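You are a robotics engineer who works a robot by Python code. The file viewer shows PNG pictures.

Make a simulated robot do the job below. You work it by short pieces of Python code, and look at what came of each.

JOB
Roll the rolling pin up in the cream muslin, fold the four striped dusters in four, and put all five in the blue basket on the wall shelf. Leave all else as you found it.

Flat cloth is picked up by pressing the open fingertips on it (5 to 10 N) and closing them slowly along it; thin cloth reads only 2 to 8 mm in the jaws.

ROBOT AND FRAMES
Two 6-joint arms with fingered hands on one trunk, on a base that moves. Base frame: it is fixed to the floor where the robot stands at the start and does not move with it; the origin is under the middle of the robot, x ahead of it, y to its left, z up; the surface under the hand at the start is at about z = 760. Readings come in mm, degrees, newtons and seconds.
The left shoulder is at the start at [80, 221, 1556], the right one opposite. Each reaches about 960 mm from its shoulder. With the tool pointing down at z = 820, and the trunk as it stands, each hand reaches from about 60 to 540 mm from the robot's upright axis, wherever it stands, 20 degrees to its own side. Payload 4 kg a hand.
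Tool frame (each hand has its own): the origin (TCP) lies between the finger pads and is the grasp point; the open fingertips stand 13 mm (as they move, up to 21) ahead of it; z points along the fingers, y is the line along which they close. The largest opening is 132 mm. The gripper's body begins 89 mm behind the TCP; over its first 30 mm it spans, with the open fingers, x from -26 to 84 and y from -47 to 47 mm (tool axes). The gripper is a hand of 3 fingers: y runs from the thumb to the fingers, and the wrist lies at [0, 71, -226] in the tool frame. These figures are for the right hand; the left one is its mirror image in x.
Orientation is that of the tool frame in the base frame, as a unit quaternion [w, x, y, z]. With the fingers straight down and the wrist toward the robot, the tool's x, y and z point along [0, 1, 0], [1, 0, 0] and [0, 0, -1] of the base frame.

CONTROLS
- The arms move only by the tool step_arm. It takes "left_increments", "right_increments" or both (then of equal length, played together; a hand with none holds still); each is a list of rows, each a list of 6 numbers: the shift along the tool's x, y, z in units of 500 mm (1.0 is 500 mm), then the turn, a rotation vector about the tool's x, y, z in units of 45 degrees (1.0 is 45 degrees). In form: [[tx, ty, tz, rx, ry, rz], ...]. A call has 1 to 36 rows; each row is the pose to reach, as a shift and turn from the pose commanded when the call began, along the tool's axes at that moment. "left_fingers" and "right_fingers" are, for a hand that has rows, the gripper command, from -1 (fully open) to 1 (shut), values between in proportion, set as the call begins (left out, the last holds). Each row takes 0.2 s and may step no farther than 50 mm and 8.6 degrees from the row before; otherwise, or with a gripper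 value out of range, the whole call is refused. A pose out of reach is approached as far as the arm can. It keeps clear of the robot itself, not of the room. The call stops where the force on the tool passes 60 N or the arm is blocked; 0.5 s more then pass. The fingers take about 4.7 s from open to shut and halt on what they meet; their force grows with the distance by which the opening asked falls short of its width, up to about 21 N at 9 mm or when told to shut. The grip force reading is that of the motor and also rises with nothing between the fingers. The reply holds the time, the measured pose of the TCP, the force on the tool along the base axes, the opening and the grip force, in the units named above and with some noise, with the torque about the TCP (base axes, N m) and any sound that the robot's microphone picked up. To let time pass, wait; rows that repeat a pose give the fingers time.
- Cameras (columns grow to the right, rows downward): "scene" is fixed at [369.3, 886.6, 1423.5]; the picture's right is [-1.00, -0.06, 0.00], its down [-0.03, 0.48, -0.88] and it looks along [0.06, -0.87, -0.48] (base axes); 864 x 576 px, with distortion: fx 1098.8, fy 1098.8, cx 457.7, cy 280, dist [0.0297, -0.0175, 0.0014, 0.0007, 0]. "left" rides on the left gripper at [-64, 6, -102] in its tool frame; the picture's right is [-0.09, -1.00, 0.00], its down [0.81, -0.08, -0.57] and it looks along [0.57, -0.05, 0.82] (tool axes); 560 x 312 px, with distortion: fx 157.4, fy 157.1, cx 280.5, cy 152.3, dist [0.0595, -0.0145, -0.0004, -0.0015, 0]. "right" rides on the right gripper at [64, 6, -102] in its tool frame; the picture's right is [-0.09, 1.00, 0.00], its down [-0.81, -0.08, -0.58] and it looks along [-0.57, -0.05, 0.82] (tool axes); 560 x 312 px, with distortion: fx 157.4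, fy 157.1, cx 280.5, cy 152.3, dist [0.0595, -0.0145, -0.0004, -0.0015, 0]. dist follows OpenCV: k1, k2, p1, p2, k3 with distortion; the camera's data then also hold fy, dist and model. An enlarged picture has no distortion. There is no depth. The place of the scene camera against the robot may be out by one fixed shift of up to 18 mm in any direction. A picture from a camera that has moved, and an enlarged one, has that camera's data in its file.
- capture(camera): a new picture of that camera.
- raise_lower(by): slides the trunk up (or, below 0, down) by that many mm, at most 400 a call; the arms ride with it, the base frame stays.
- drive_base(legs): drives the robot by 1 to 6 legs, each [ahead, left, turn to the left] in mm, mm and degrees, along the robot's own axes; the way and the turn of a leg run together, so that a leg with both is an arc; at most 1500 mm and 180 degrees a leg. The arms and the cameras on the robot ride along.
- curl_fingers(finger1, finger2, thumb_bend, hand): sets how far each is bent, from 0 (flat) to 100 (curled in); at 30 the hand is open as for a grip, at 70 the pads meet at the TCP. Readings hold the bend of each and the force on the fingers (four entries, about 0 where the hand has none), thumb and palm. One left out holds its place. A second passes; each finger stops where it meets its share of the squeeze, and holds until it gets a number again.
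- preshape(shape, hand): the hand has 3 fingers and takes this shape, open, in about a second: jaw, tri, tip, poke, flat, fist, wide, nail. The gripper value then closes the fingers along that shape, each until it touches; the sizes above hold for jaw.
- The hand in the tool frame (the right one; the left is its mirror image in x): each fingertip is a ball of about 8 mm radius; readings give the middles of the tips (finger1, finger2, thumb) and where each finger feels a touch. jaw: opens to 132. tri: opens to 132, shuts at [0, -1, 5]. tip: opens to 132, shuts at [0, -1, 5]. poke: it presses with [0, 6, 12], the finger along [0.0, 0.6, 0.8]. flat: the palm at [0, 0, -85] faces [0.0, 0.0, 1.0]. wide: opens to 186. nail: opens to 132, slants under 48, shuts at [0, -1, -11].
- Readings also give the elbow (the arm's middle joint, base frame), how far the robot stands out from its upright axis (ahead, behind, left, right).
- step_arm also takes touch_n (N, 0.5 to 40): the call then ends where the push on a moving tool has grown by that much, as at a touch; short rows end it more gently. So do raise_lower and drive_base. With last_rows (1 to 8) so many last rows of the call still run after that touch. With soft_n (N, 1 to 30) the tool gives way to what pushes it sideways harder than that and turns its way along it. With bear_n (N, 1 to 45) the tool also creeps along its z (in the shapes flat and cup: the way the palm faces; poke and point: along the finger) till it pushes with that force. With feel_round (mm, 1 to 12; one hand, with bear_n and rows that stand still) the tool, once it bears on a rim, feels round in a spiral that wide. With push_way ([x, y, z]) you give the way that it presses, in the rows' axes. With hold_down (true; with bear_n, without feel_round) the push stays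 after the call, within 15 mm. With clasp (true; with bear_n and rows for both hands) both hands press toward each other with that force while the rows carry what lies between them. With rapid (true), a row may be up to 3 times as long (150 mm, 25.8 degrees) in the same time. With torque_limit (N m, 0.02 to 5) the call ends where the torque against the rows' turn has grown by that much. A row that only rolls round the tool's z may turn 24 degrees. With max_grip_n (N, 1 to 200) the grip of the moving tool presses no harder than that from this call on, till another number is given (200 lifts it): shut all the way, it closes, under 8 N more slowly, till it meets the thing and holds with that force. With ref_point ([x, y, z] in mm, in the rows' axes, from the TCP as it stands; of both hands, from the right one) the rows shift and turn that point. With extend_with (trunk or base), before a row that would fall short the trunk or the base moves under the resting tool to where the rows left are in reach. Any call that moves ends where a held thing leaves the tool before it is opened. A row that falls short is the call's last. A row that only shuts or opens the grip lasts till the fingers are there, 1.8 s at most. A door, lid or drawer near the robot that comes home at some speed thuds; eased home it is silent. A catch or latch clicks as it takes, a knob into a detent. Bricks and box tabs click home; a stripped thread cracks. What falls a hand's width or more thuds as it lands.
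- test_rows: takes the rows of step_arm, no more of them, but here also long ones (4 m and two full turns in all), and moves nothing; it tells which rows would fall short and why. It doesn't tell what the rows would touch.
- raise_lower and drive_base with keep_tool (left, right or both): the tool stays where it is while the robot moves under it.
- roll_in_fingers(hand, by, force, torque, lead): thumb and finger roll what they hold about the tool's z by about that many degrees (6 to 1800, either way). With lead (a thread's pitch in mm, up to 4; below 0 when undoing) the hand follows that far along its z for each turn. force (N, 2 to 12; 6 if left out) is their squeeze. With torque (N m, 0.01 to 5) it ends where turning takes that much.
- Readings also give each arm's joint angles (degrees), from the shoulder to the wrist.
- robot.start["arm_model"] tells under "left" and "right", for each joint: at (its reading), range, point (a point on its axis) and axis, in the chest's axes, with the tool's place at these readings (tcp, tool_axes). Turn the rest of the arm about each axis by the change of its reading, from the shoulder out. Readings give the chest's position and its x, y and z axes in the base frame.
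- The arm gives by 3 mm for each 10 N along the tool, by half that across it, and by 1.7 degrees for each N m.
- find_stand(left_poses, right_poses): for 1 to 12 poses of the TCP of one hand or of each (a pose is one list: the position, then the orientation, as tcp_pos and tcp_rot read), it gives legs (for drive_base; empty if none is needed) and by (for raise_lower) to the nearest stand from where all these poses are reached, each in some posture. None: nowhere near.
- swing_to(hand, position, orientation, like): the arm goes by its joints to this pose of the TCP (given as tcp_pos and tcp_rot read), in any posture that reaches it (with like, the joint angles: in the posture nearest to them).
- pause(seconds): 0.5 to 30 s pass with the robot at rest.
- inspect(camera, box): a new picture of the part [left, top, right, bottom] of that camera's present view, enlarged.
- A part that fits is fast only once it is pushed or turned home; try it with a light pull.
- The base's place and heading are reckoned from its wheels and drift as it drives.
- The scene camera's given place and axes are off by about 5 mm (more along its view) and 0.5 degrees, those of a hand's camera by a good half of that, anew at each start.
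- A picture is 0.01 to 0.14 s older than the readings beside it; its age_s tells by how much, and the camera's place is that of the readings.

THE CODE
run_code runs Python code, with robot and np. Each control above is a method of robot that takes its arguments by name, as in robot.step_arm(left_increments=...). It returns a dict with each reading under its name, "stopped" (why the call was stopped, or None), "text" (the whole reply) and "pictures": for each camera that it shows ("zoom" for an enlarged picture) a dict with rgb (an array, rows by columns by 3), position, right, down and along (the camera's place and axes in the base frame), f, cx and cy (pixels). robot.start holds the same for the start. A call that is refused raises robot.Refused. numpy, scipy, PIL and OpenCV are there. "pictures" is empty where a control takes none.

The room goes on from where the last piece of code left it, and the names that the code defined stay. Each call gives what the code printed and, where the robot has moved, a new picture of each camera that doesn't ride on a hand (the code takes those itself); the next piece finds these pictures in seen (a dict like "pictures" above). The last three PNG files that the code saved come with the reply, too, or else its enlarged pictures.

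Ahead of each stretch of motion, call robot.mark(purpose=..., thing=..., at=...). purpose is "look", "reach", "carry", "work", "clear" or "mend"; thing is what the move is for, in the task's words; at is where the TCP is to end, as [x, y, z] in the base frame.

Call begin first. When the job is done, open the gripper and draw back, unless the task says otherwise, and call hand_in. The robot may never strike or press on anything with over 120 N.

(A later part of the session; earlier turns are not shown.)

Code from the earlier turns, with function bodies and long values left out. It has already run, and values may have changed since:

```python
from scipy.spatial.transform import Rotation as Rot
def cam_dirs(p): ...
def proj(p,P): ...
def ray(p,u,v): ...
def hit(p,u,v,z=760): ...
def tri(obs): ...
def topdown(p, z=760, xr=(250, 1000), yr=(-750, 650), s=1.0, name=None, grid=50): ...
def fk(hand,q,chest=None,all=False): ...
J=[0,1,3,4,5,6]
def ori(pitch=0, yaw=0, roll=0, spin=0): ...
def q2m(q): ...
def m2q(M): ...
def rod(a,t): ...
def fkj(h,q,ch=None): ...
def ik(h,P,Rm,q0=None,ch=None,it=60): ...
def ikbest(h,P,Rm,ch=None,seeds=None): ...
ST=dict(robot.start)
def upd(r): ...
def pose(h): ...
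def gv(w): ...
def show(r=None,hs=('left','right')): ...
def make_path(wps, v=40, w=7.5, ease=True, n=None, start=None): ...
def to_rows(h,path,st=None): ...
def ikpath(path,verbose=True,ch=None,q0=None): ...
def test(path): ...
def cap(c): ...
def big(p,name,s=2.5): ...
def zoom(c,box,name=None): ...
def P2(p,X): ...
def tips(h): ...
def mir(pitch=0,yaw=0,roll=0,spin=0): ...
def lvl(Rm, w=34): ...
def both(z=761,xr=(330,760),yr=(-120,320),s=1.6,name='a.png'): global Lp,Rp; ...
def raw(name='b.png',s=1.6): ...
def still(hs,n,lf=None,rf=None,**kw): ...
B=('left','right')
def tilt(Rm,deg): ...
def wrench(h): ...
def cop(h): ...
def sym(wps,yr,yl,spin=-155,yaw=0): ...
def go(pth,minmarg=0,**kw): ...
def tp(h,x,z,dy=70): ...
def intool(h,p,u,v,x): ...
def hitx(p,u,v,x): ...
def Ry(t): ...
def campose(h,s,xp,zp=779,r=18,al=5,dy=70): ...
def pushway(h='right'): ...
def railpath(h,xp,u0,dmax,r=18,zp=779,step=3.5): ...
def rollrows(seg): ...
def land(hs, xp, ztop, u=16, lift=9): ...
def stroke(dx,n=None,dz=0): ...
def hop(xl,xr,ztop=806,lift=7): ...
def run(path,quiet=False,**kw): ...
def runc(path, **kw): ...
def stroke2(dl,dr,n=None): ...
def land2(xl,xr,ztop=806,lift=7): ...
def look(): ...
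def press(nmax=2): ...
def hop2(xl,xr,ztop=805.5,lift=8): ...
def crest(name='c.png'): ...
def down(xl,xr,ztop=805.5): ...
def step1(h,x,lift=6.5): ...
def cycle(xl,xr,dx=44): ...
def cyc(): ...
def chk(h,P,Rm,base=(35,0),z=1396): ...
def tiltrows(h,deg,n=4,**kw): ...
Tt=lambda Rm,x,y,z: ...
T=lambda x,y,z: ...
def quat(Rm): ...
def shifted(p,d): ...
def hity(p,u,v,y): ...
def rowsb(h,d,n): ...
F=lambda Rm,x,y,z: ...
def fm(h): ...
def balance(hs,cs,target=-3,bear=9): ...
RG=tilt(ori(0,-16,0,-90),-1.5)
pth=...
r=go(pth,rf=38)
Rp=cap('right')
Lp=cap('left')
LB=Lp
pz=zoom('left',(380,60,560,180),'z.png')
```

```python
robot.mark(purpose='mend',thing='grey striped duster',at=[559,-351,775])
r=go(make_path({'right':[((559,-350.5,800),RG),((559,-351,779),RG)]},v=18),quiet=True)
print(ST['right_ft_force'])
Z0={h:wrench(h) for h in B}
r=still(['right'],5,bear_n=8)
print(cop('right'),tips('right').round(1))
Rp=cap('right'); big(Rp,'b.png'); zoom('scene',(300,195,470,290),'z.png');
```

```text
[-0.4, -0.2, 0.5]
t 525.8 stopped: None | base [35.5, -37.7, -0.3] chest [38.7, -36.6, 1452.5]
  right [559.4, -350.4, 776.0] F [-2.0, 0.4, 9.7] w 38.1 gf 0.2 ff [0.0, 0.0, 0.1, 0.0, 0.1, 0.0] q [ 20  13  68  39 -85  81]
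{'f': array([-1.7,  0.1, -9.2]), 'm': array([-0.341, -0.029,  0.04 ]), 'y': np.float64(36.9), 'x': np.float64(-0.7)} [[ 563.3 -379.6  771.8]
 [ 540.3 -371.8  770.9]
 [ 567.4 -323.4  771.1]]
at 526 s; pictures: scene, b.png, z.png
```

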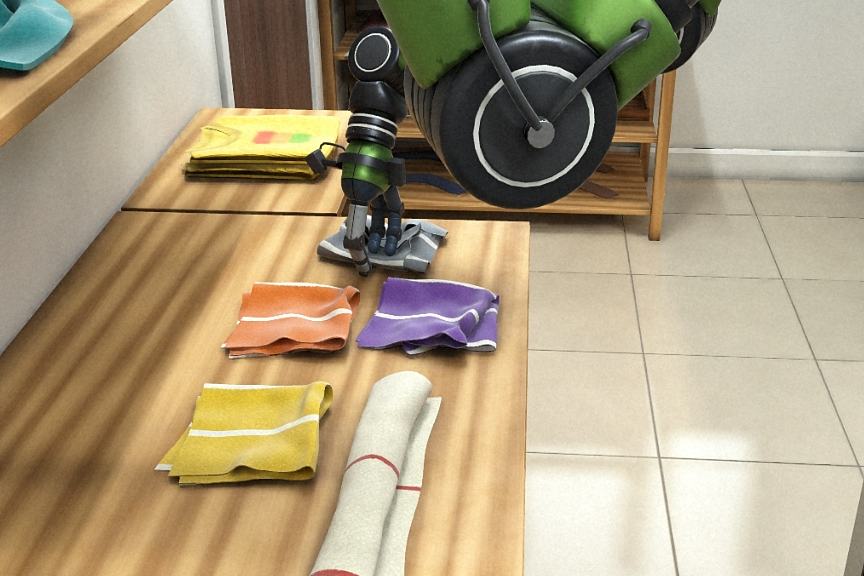

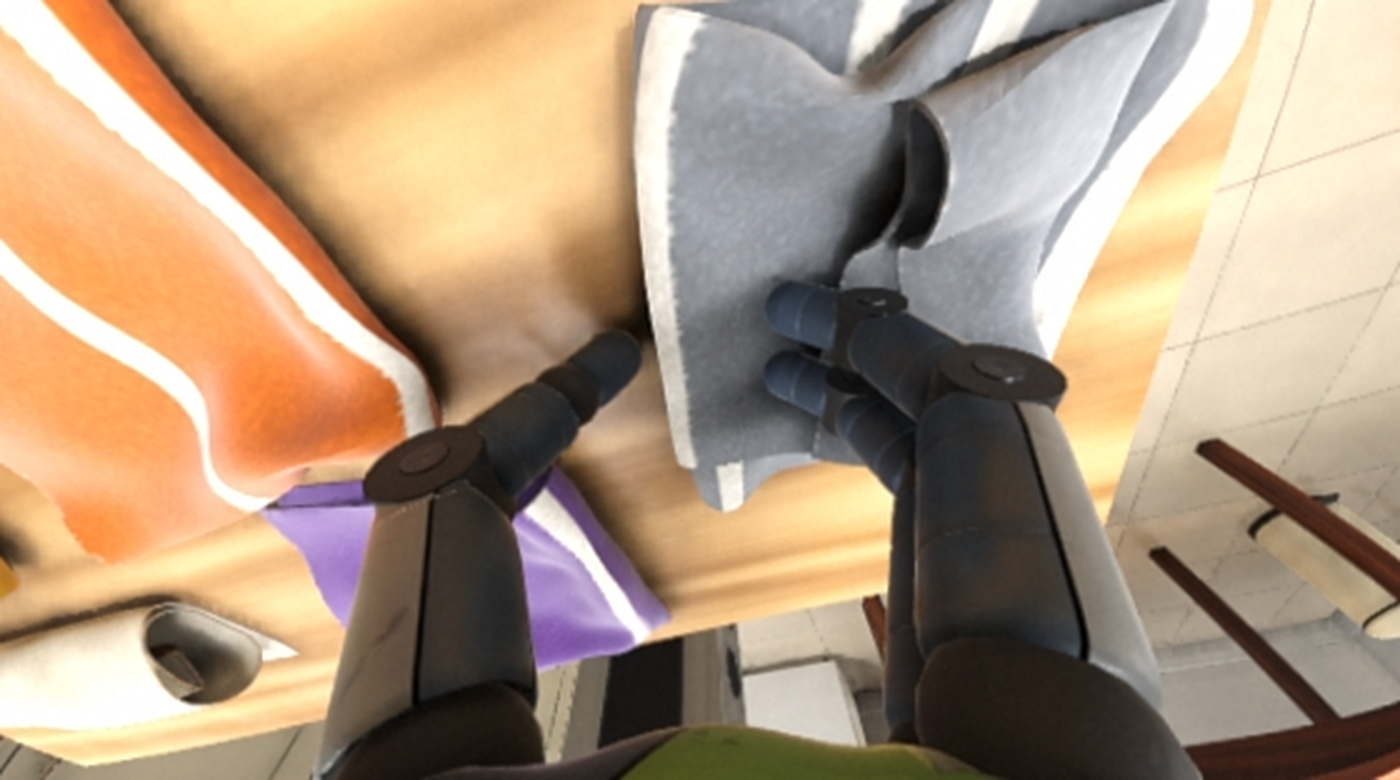

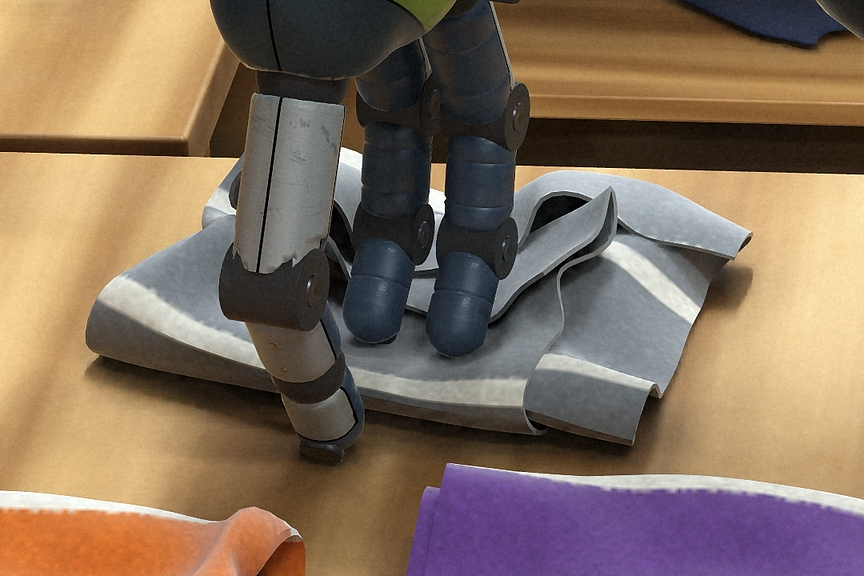

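```python
r=upd(robot.step_arm(right_increments=[[0,0,0,-0.7/45,0,0]]*8,right_fingers=gv(0),bear_n=8,max_grip_n=10)); show(r,['right'])
print(cop('right'),tips('right').round(1))
Rp=cap('right'); big(Rp,'b.png'); zoom('scene',(300,195,470,290),'z.png');
```

```text
t 528.1 stopped: None | base [35.6, -37.7, -0.3] chest [39.3, -36.7, 1452.4]
  right [559.9, -350.6, 776.4] F [0.9, 0.7, 8.3] w 1.1 gf 10.2 ff [0.0, 0.0, 0.0, 0.1, 0.0, 0.0] q [ 19  13  68  38 -85  82]
{'f': array([ 1. , -0.9, -7.8]), 'm': array([-0.161, -0.089, -0.013]), 'y': np.float64(22.0), 'x': np.float64(-13.0)} [[ 568.6 -365.3  771.3]
 [ 545.3 -359.4  772.2]
 [ 561.7 -344.5  772.4]]
at 528 s; pictures: scene, b.png, z.png
```

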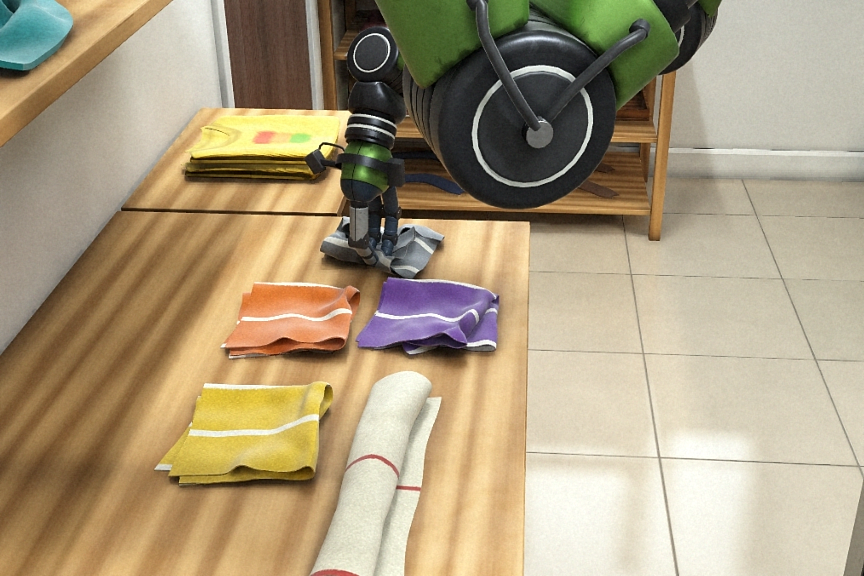

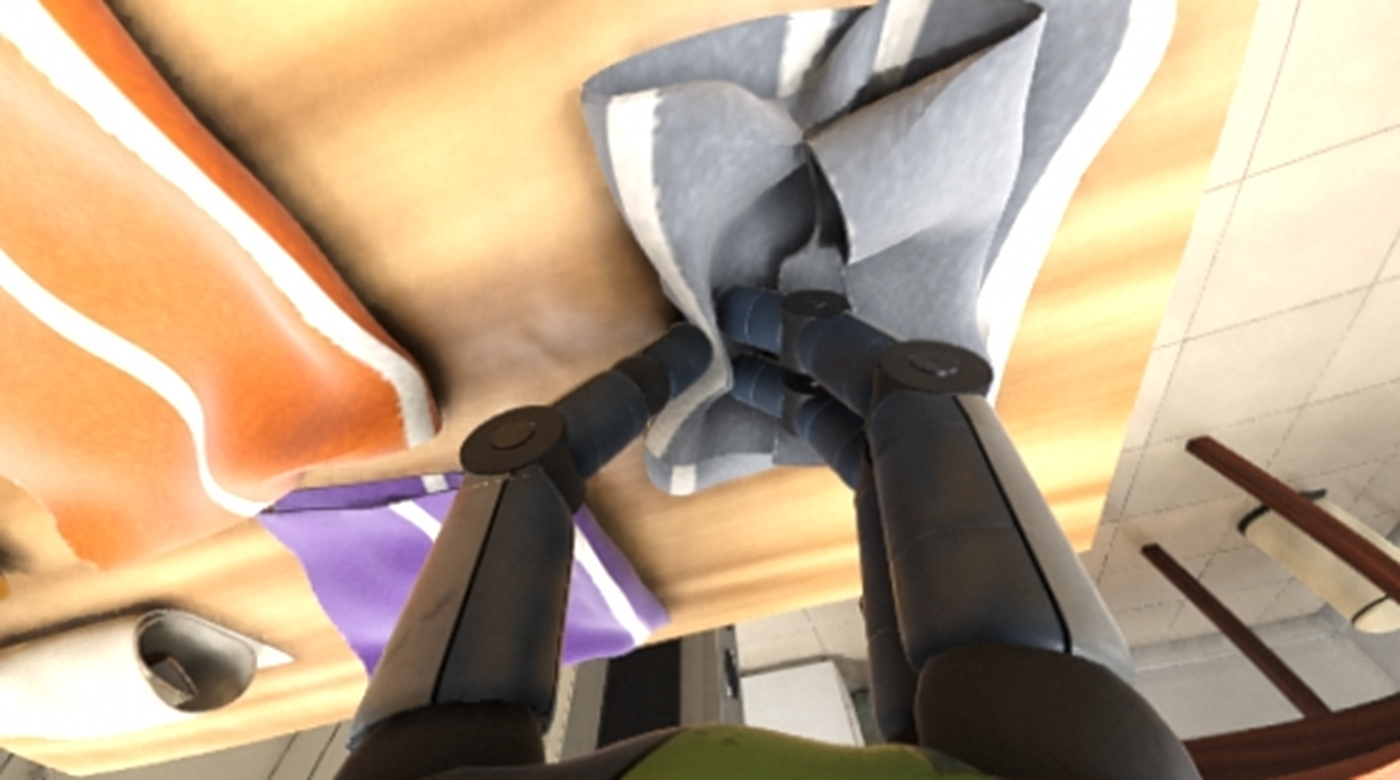

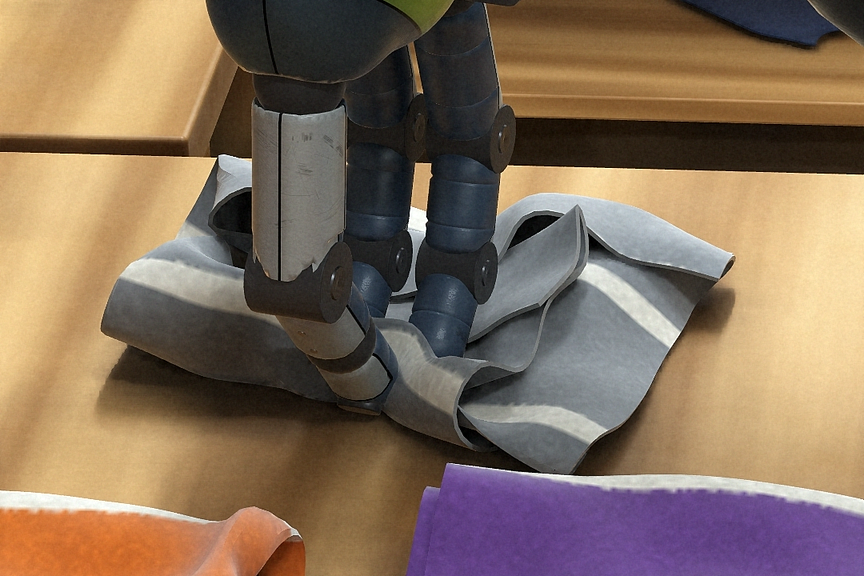

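```python
robot.mark(purpose='mend',thing='grey striped duster',at=[555,-345,935])
RGv=ori(0,-8,0,-90)
pth=make_path({'right':[((559,-353,792),RG),((555,-362,860),RG),((555,-345,938),RGv)]},v=[8,25,28])
r=runc(pth); show(r,['right'])
Rp=cap('right'); big(Rp,'b.png'); zoom('scene',(270,110,480,290),'z.png');
```

```text
t 530.8 stopped: None | base [35.6, -37.7, -0.3] chest [40.0, -37.2, 1452.4]
  right [554.1, -345.4, 934.8] F [-0.1, 0.4, -0.7] w 1.6 gf 9.7 ff [0.0, 0.1, 0.1, 0.0, 0.0, 0.1] q [  20   12   95   43 -111   93]
at 531 s; pictures: scene, b.png, z.png
```

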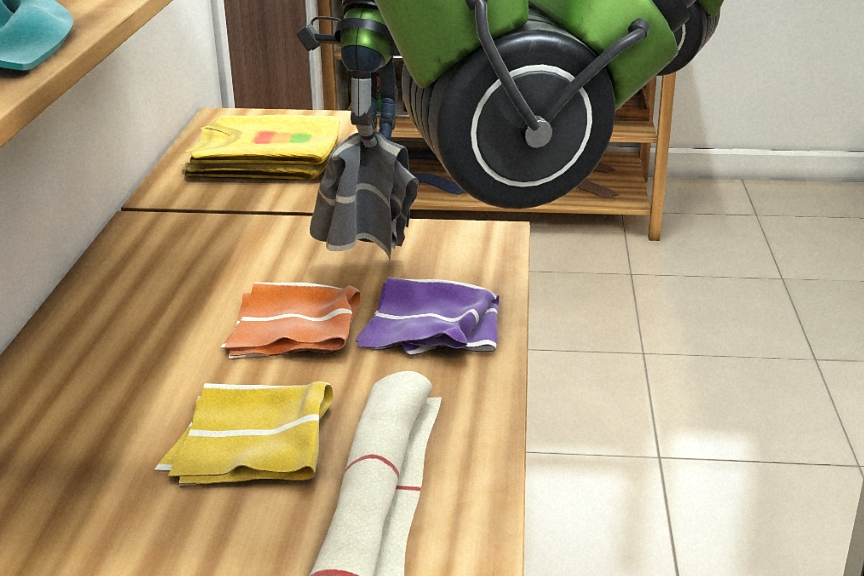

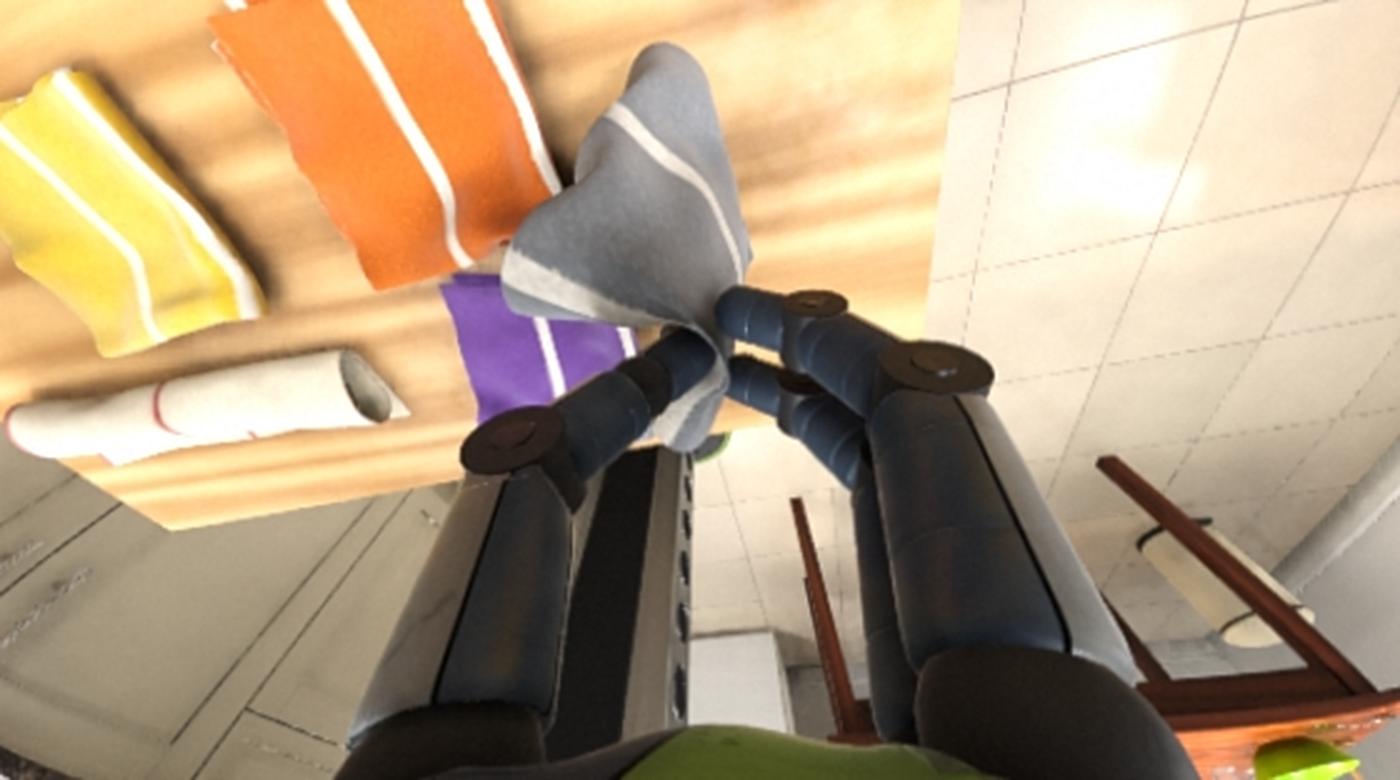

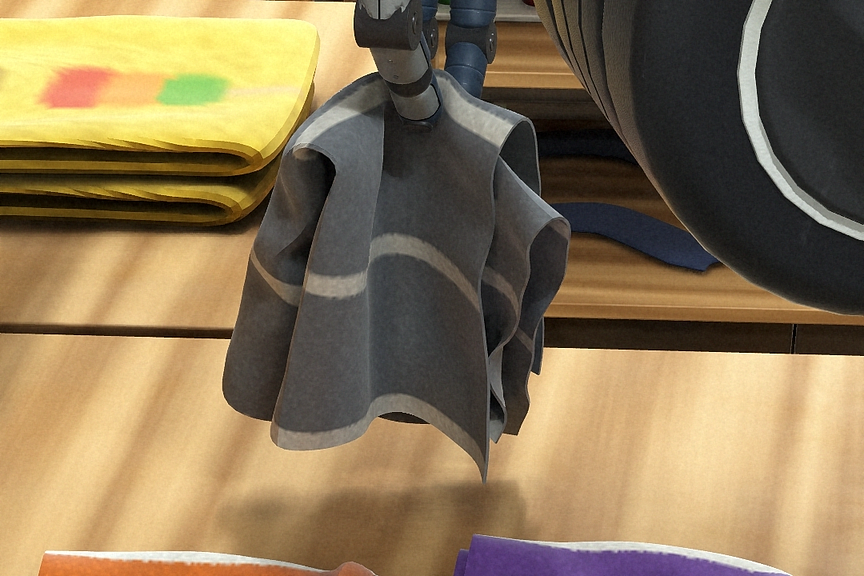

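```python
for rl in (30,38,45):
    Ra=ori(0,0,rl,-90)
    pth=make_path({'right':[((555,-315,925),ori(0,-3,10,-90)),((555,-325,880),ori(0,0,22,-90)),((555,-372,835),ori(0,0,rl*0.85,-90)),((555,-420,805),Ra),((555,-450,795),Ra)]},v=18,w=5)
    ikpath(pth)
SC=cap('scene')
print(np.round(hity(SC,270+487*210/864,110+482*180/576-(180-140)/2*0,-330)))
pz=zoom('scene',(270,110,480,290)); 
for n,(u,v) in dict(corner=(487,482),bl=(275,447),far=(225,400),crease_far=(295,150),crease_near=(570,220)).items(): print(n,np.round(hity(pz,u,v,-320)),np.round(hity(pz,u,v,-350)))
```

```text
right rows 16 min margin 3 at 5 max err 37.9 max dq 18 q_end [  39   39   20   48 -110   44] wrist end [ 532. -605.  981.] wrist xmax [ 555. -486. 1047.]
right rows 16 min margin 1 at 10 max err 65.0 max dq 31 q_end [  41   47    3   48 -111   35] wrist end [ 517. -612.  975.] wrist xmax [ 555. -491. 1043.]
right rows 16 min margin -3 at 15 max err 90.0 max dq 30 q_end [  42   43    8   51 -118   37] wrist end [ 506. -616.  966.] wrist xmax [ 555. -546.  989.]
[ 534. -330.  777.]
corner [ 528. -320.  783.] [ 532. -350.  767.]
bl [ 611. -320.  795.] [ 617. -350.  780.]
far [ 629. -320.  815.] [ 636. -350.  800.]
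crease_far [ 596. -320.  920.] [ 602. -350.  908.]
crease_near [ 493. -320.  895.] [ 497. -350.  882.]
at 533 s; pictures: 874_zoom.png
```

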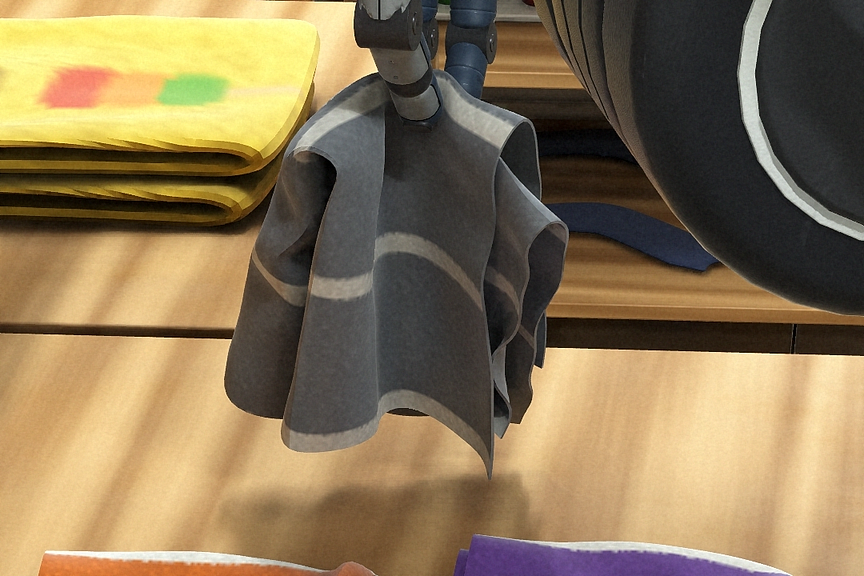

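```python
def lean(az,a):
    # tool y (finger side) toward azimuth az; hand body leaning toward az by a degrees
    return Rot.from_euler('z',az,degrees=True).as_matrix()@Rot.from_euler('y',a,degrees=True).as_matrix()@ori(0,0,0,0)
print(np.round(lean(-90,22)-ori(0,0,22,-90),3).max())
for az in (-155,-165,-175):
  for a in (35,42):
    d=np.array([np.cos(np.radians(az)),np.sin(np.radians(az)),0]); E=np.array([455,-392,0.])
    w=lambda s,z:(E-d*s+[0,0,z])
    pth=make_path({'right':[(w(185,925),lean(az,8)),(w(160,885),lean(az,18)),(w(100,840),lean(az,a*0.8)),(w(40,808),lean(az,a)),(w(0,797),lean(az,a))]},v=20,w=7)
    print(az,a,np.round(w(185,925))); ikpath(pth)
    q=np.array(ST['right_joint angles'],float); L=[]
    for P,Rm in pth['right']:
        q,e,m=ik('right',P,Rm,q,None); L.append(np.round(q[J]).astype(int))
    print(np.array(L)[::4].tolist())
```

```text
-0.0
-155 35 [ 623. -314.  925.]
right rows 22 min margin 6 at 0 max err 0.0 max dq 7 q_end [ 51 -12  85  79 -73  76] wrist end [ 285. -471.  941.] wrist xmax [ 559. -394. 1155.]
[[19, 13, 94, 43, -109, 95], [16, 13, 93, 41, -88, 114], [13, 8, 97, 31, -68, 138], [22, -3, 95, 52, -55, 116], [35, -10, 90, 74, -59, 90], [49, -12, 85, 79, -71, 77]]
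-155 42 [ 623. -314.  925.]
right rows 22 min margin 6 at 0 max err 0.0 max dq 9 q_end [ 54 -11  80  86 -77  70] wrist end [ 271. -478.  917.] wrist xmax [ 559. -394. 1155.]
[[19, 13, 94, 43, -109, 95], [16, 13, 93, 41, -88, 114], [13, 8, 97, 31, -68, 138], [23, -4, 95, 55, -54, 113], [38, -10, 87, 83, -61, 82], [53, -11, 80, 87, -76, 70]]
-165 35 [ 634. -344.  925.]
right rows 24 min margin 6 at 0 max err 0.0 max dq 8 q_end [ 48 -17  89  82 -61  78] wrist end [ 274. -440.  941.] wrist xmax [ 563. -414. 1156.]
[[20, 13, 93, 43, -109, 94], [18, 15, 90, 41, -90, 112], [16, 11, 94, 32, -71, 134], [18, 2, 96, 35, -52, 136], [28, -9, 94, 62, -45, 107], [41, -15, 89, 83, -54, 81]]
-165 42 [ 634. -344.  925.]
right rows 24 min margin 6 at 0 max err 0.0 max dq 11 q_end [ 52 -16  84  91 -66  69] wrist end [ 258. -445.  917.] wrist xmax [ 563. -414. 1156.]
[[20, 13, 93, 43, -109, 94], [18, 15, 90, 41, -90, 112], [16, 11, 94, 32, -71, 134], [18, 2, 96, 35, -52, 136], [29, -10, 92, 72, -45, 98], [44, -14, 84, 93, -58, 71]]
-175 35 [ 639. -376.  925.]
right rows 25 min margin 6 at 0 max err 0.0 max dq 10 q_end [ 44 -21  92  87 -47  78] wrist end [ 268. -408.  941.] wrist xmax [ 565. -424. 1155.]
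[[20, 14, 93, 43, -109, 94], [20, 16, 89, 41, -90, 111], [19, 13, 92, 32, -72, 133], [17, 7, 95, 21, -56, 153], [24, -6, 95, 46, -37, 127], [34, -16, 92, 80, -38, 90], [44, -21, 92, 87, -47, 78]]
-175 42 [ 639. -376.  925.]
right rows 25 min margin 6 at 0 max err 0.1 max dq 14 q_end [ 47 -20  87  98 -53  67] wrist end [ 252. -410.  917.] wrist xmax [ 565. -424. 1155.]
[[20, 14, 93, 43, -109, 94], [20, 16, 89, 41, -90, 111], [19, 13, 92, 32, -72, 133], [17, 7, 95, 21, -56, 153], [24, -8, 95, 53, -35, 120], [36, -16, 89, 95, -41, 75], [47, -20, 87, 98, -53, 67]]
at 533 s; pictures: none, as the robot has not moved
```

```python
az=-170; a=42
d=np.array([np.cos(np.radians(az)),np.sin(np.radians(az)),0]); E=np.array([455,-388,0.])
w=lambda s,z:(E-d*s+[0,0,z])
robot.mark(purpose='work',thing='grey striped duster',at=[455,-388,797])
pth=make_path({'right':[(w(190,935),lean(az,14)),(w(165,895),lean(az,28)),(w(105,845),lean(az,38)),(w(45,812),lean(az,a)),(w(0,798),lean(az,a))]},v=[25,18,18,18,15],w=7)
ikpath(pth)
r=runc(pth); show(r,['right'])
Rp=cap('right'); big(Rp,'b.png'); zoom('scene',(330,170,520,296),'z.png');
```

```text
right rows 27 min margin 6 at 0 max err 0.1 max dq 10 q_end [ 49 -19  86  94 -59  68] wrist end [ 255. -423.  918.] wrist xmax [ 559. -420. 1155.]
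t 539.5 stopped: None | base [35.6, -37.7, -0.3] chest [38.9, -36.9, 1452.4]
  right [454.9, -387.9, 798.1] F [1.0, -0.4, 1.1] w 1.6 gf 9.9 ff [0.0, 0.1, 0.1, 0.0, 0.0, 0.0] q [ 50 -19  86  94 -60  68]
at 539 s; pictures: scene, b.png, z.png
```

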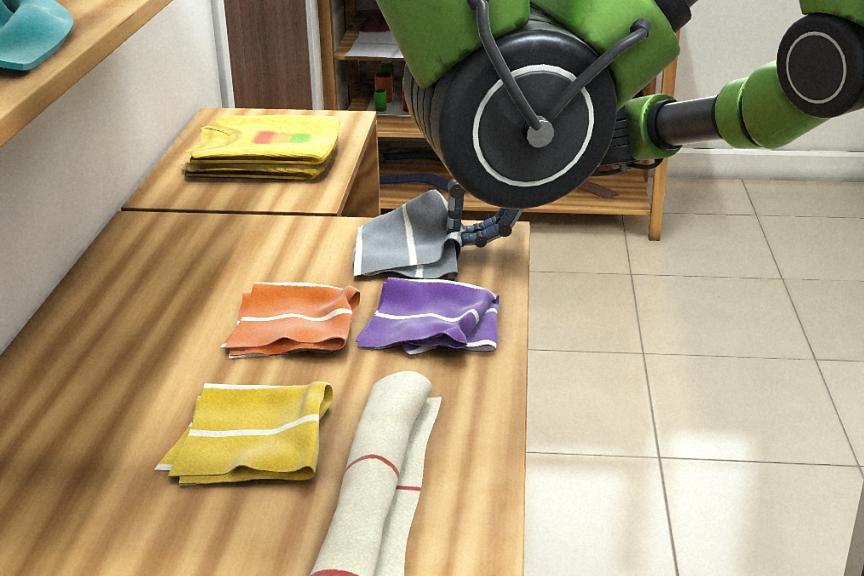

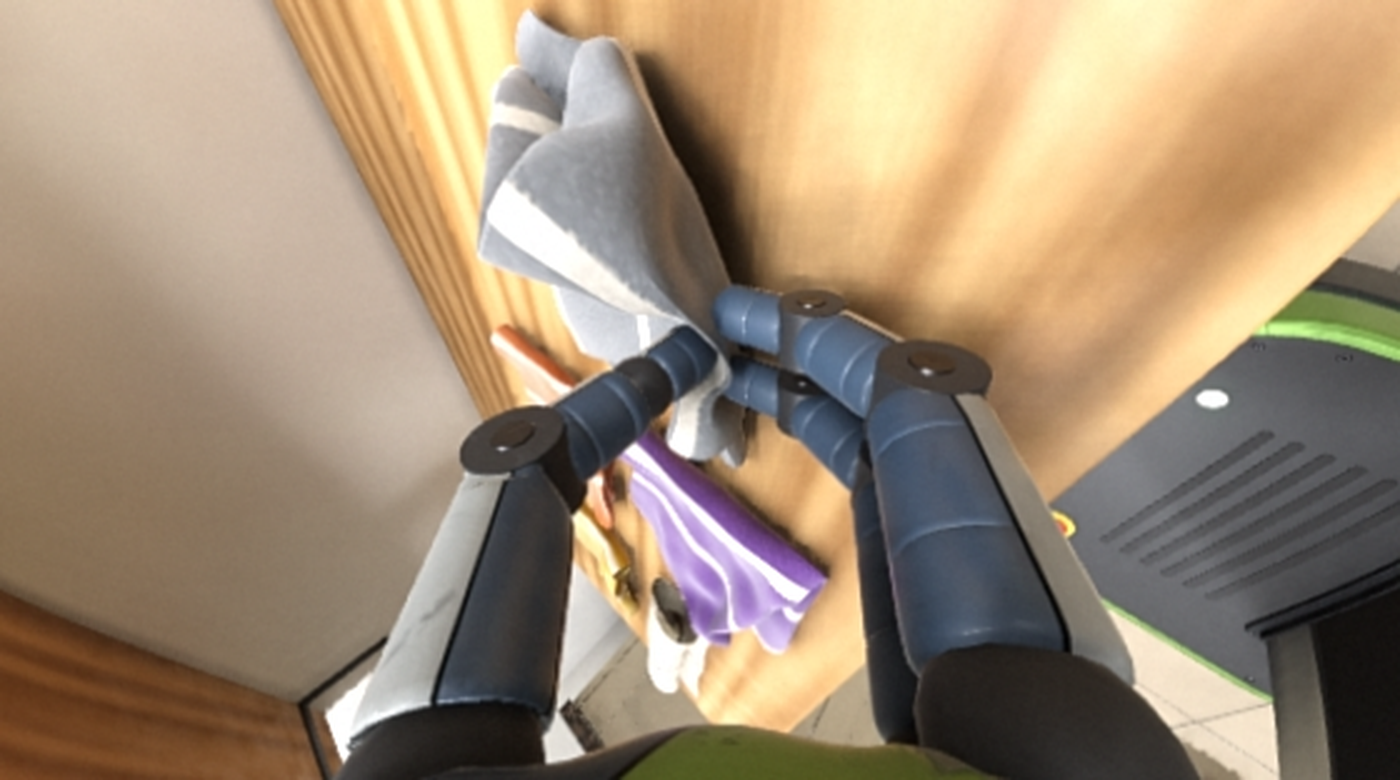

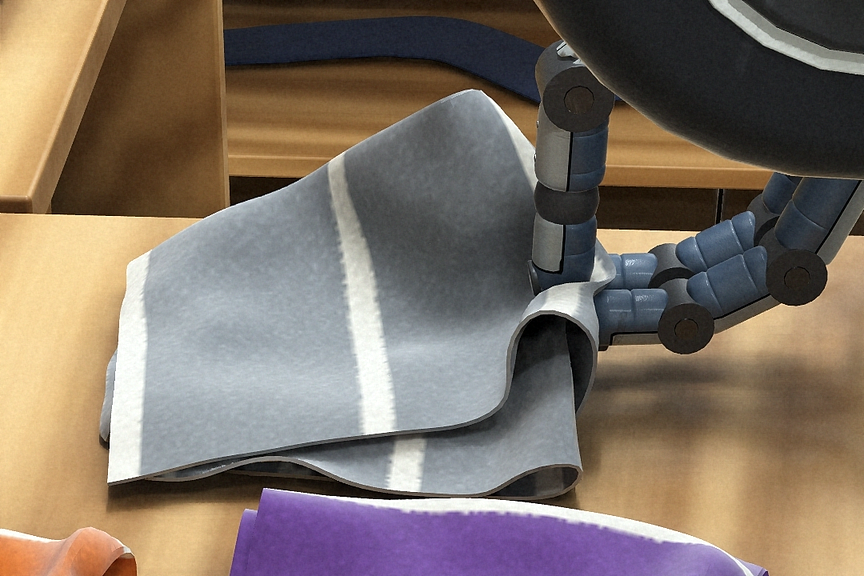

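```python
robot.mark(purpose='clear',thing='grey striped duster',at=[415,-390,850])
r=still(['right'],3,rf=26)
P,Rm=pose('right')
pth=make_path({'right':[(P+d*25+[0,0,10],Rm),(P+d*35+[0,15,65],lean(-150,25))]},v=[14,30],w=7)
r=runc(pth); show(r,['right'])
Rp=cap('right'); big(Rp,'b.png'); zoom('scene',(330,170,520,296),'z.png');
```

```text
t 540.8 stopped: None | base [35.6, -37.7, -0.3] chest [38.8, -36.9, 1452.4]
  right [455.0, -388.1, 798.1] F [1.3, -0.6, 1.4] w 26.8 gf 0.1 ff [0.1, 0.0, 0.1, 0.1, 0.1, 0.0] q [ 50 -19  86  94 -60  68]
t 542.9 stopped: None | base [35.6, -37.7, -0.3] chest [38.9, -37.0, 1452.4]
  right [420.8, -379.4, 863.0] F [0.7, -0.6, 0.4] w 26.8 gf 0.1 ff [0.0, 0.1, 0.0, 0.1, 0.0, 0.0] q [ 50 -18 107  65 -80  93]
at 543 s; pictures: scene, b.png, z.png
```

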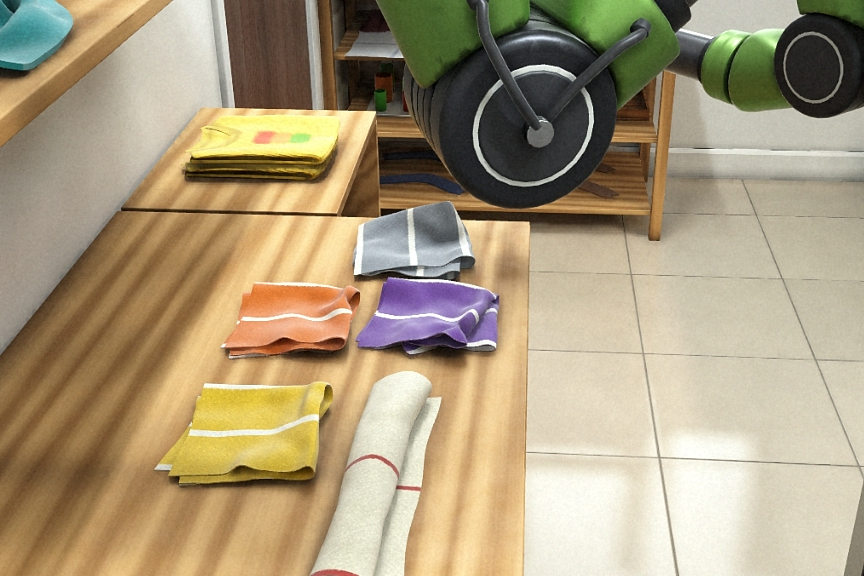

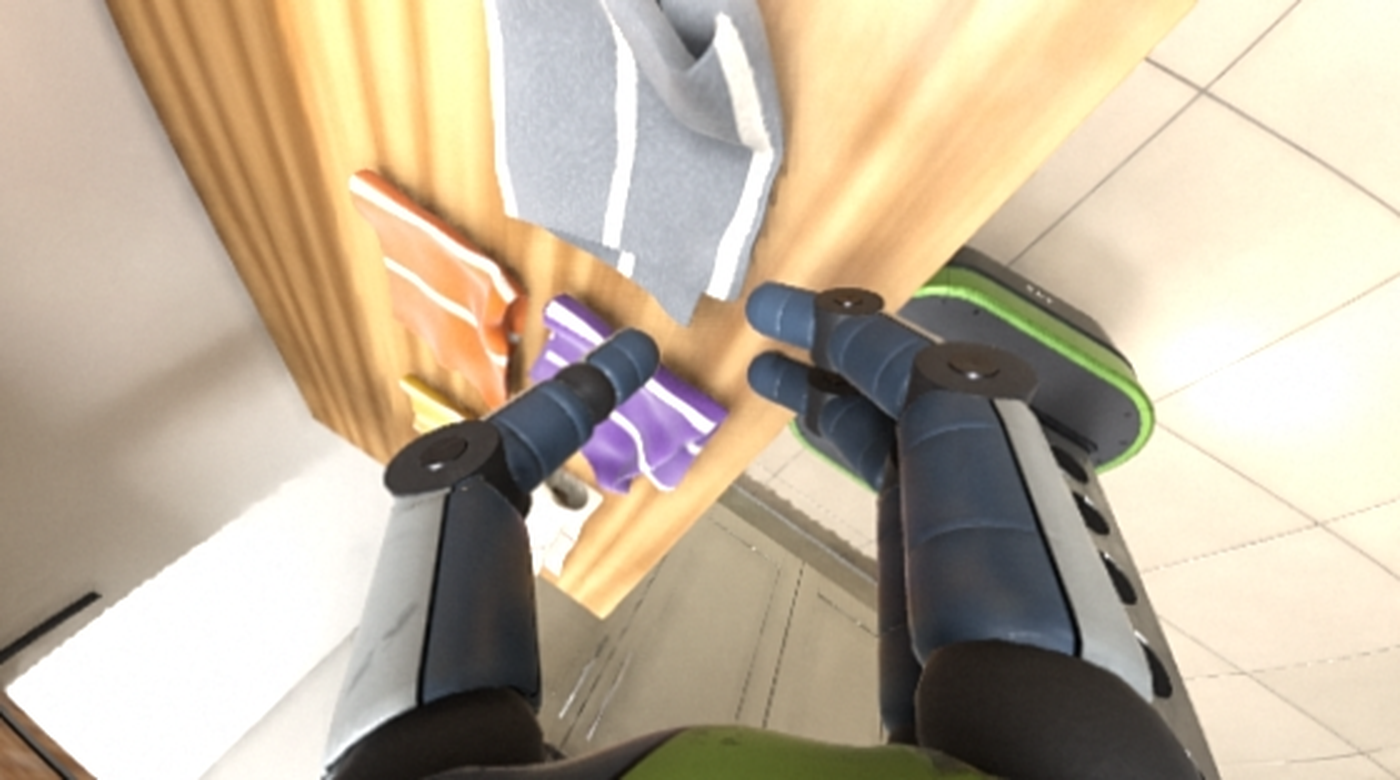

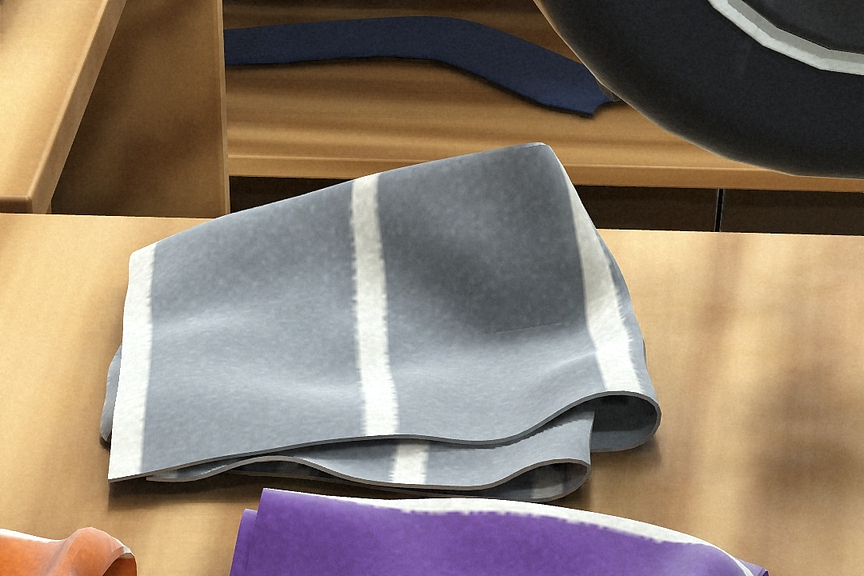

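```python
Lp=cap('left'); uv=proj(Lp,np.array([[510,-400,780.]])); print(uv)
big(Lp,'a.png')
pz=zoom('right',(170,0,350,140),'z.png')
topdown(cap('right'),772,(380,680),(-520,-220),3,'b.png');
```

```text
[[404.22294338 236.80922259]]
at 543 s; pictures: a.png, z.png, b.png
```

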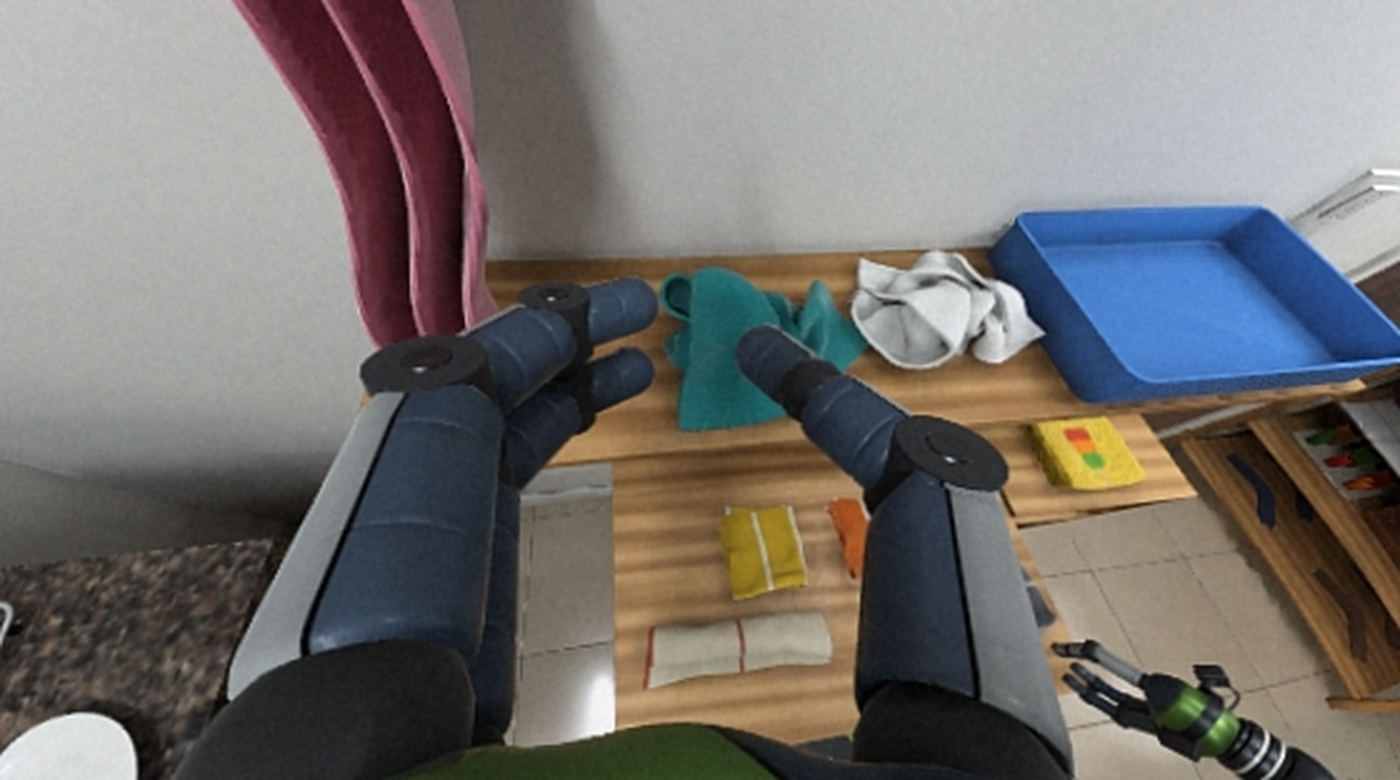

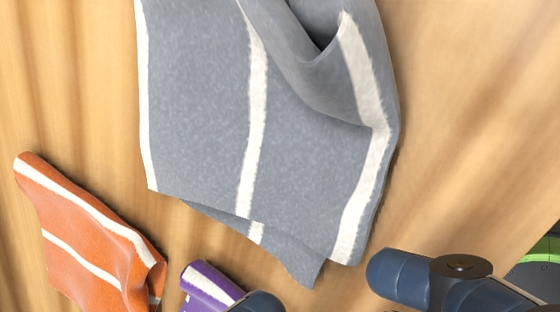

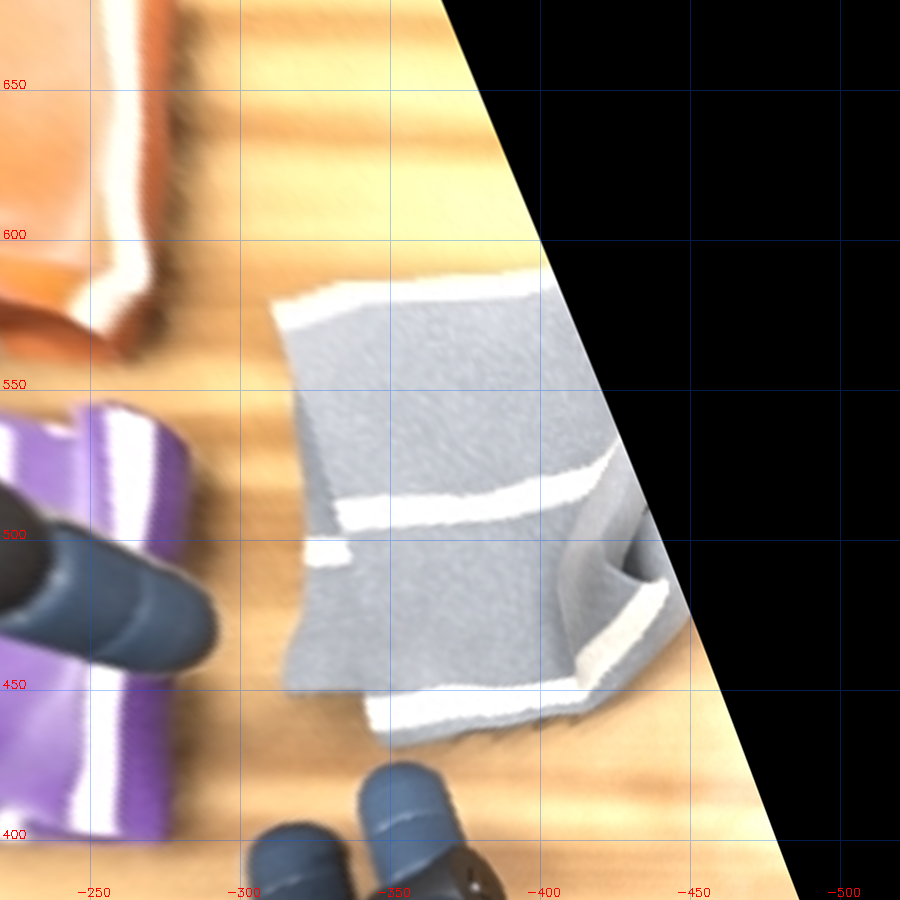

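```python
robot.mark(purpose='mend',thing='grey striped duster',at=[468,-462,790])
RS=lean(-112,0)
pth=make_path({'right':[((470,-368,840),lean(-125,10)),((490,-372,801),RS),((484,-405,796),RS),((468,-455,789),RS)]},v=[28,22,14,14],w=7)
ikpath(pth)
r=go(pth,rf=8)
Rp=cap('right'); big(Rp,'b.png'); zoom('scene',(330,170,520,296),'z.png');
```

```text
right rows 15 min margin 19 at 14 max err 0.0 max dq 6 q_end [ 38   7  77  38 -96  74] wrist end [ 441. -521. 1015.] wrist xmax [ 463. -439. 1025.]
t 546.4 stopped: None | base [35.6, -37.7, -0.3] chest [39.6, -37.5, 1452.4]
  right [468.3, -454.0, 788.2] F [0.1, 0.3, 0.8] w 7.5 gf 0.1 ff [0.0, 0.1, 0.0, 0.0, 0.1, 0.1] q [ 39   6  78  39 -97  73]
at 546 s; pictures: scene, b.png, z.png
```

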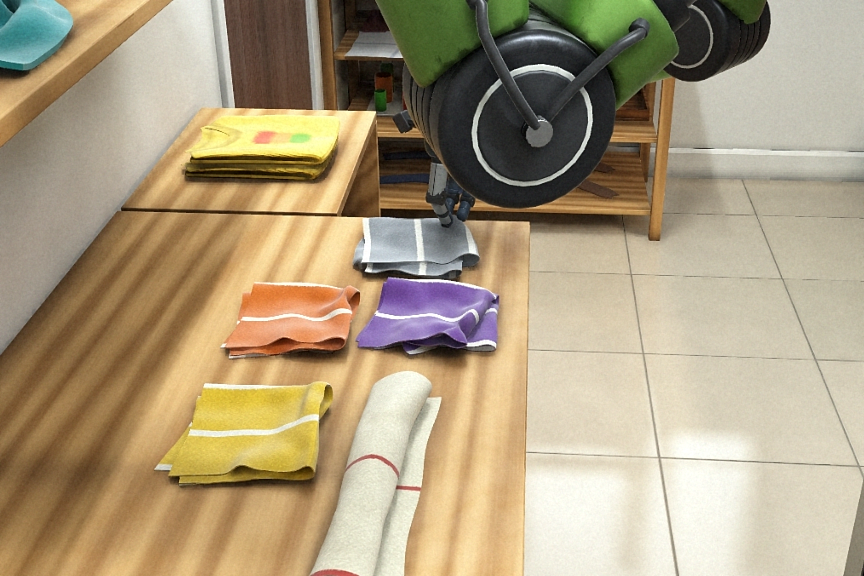

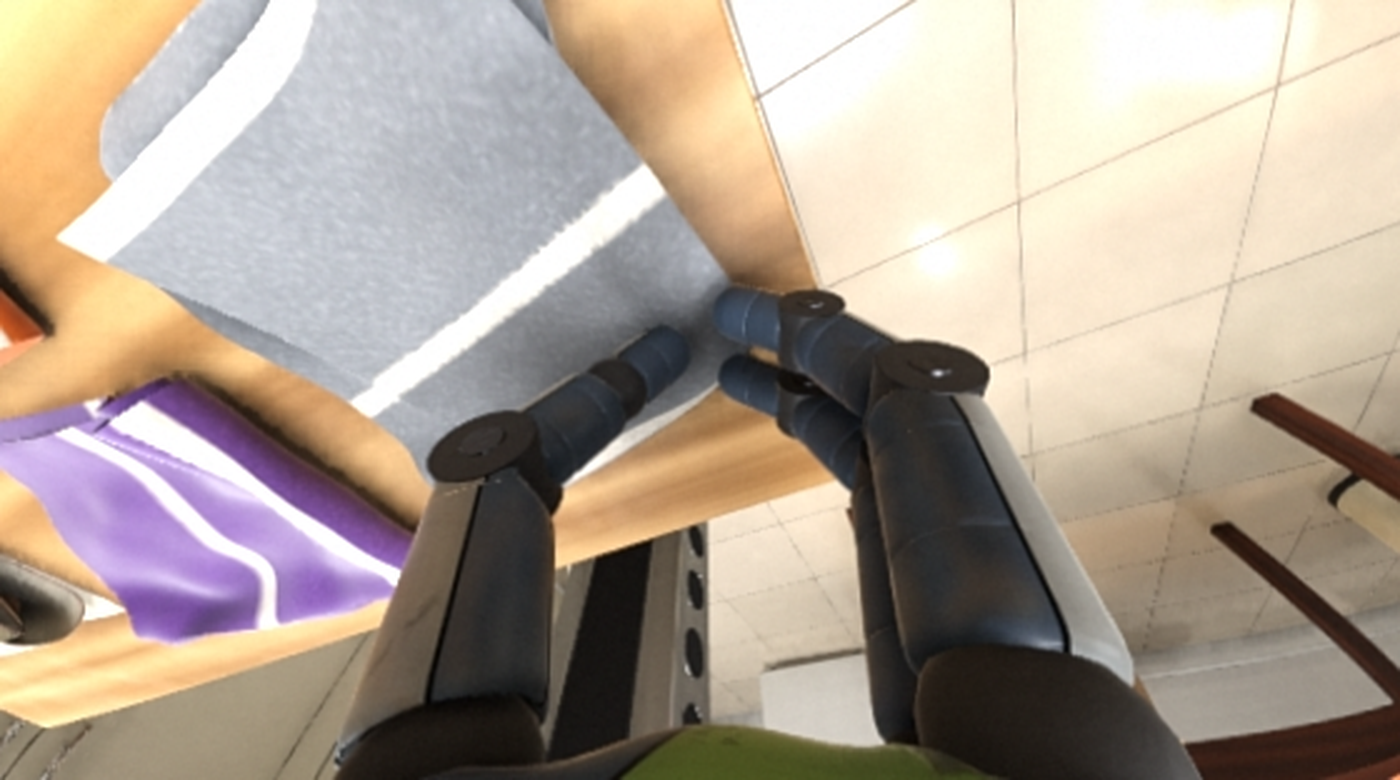

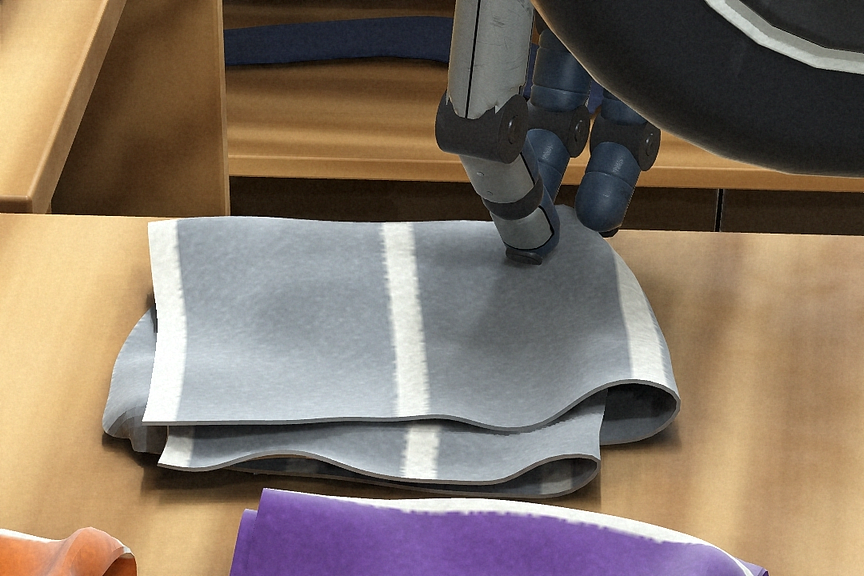

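```python
robot.mark(purpose='reach',thing='grey striped duster',at=[460,-400,840])
pth=make_path({'right':[((462,-462,815),lean(-120,0)),((460,-405,845),lean(-168,0))]},v=[14,25],w=8)
ikpath(pth)
r=go(pth,rf=42)
Rp=cap('right'); big(Rp,'b.png'); topdown(Rp,772,(380,660),(-520,-240),3,'a.png'); zoom('scene',(330,170,520,296),'z.png');
```

```text
right rows 11 min margin 18 at 1 max err 0.0 max dq 8 q_end [ 30  -9 105  28 -66 133] wrist end [ 391. -420. 1071.] wrist xmax [ 438. -522. 1018.]
t 549.2 stopped: None | base [35.6, -37.7, -0.3] chest [39.2, -37.1, 1452.4]
  right [460.3, -404.8, 845.8] F [-0.1, -0.5, 0.1] w 41.2 gf 0.0 ff [0.1, 0.1, 0.1, 0.0, 0.0, 0.0] q [ 30 -10 105  28 -67 133]
at 549 s; pictures: scene, b.png, a.png, z.png
```

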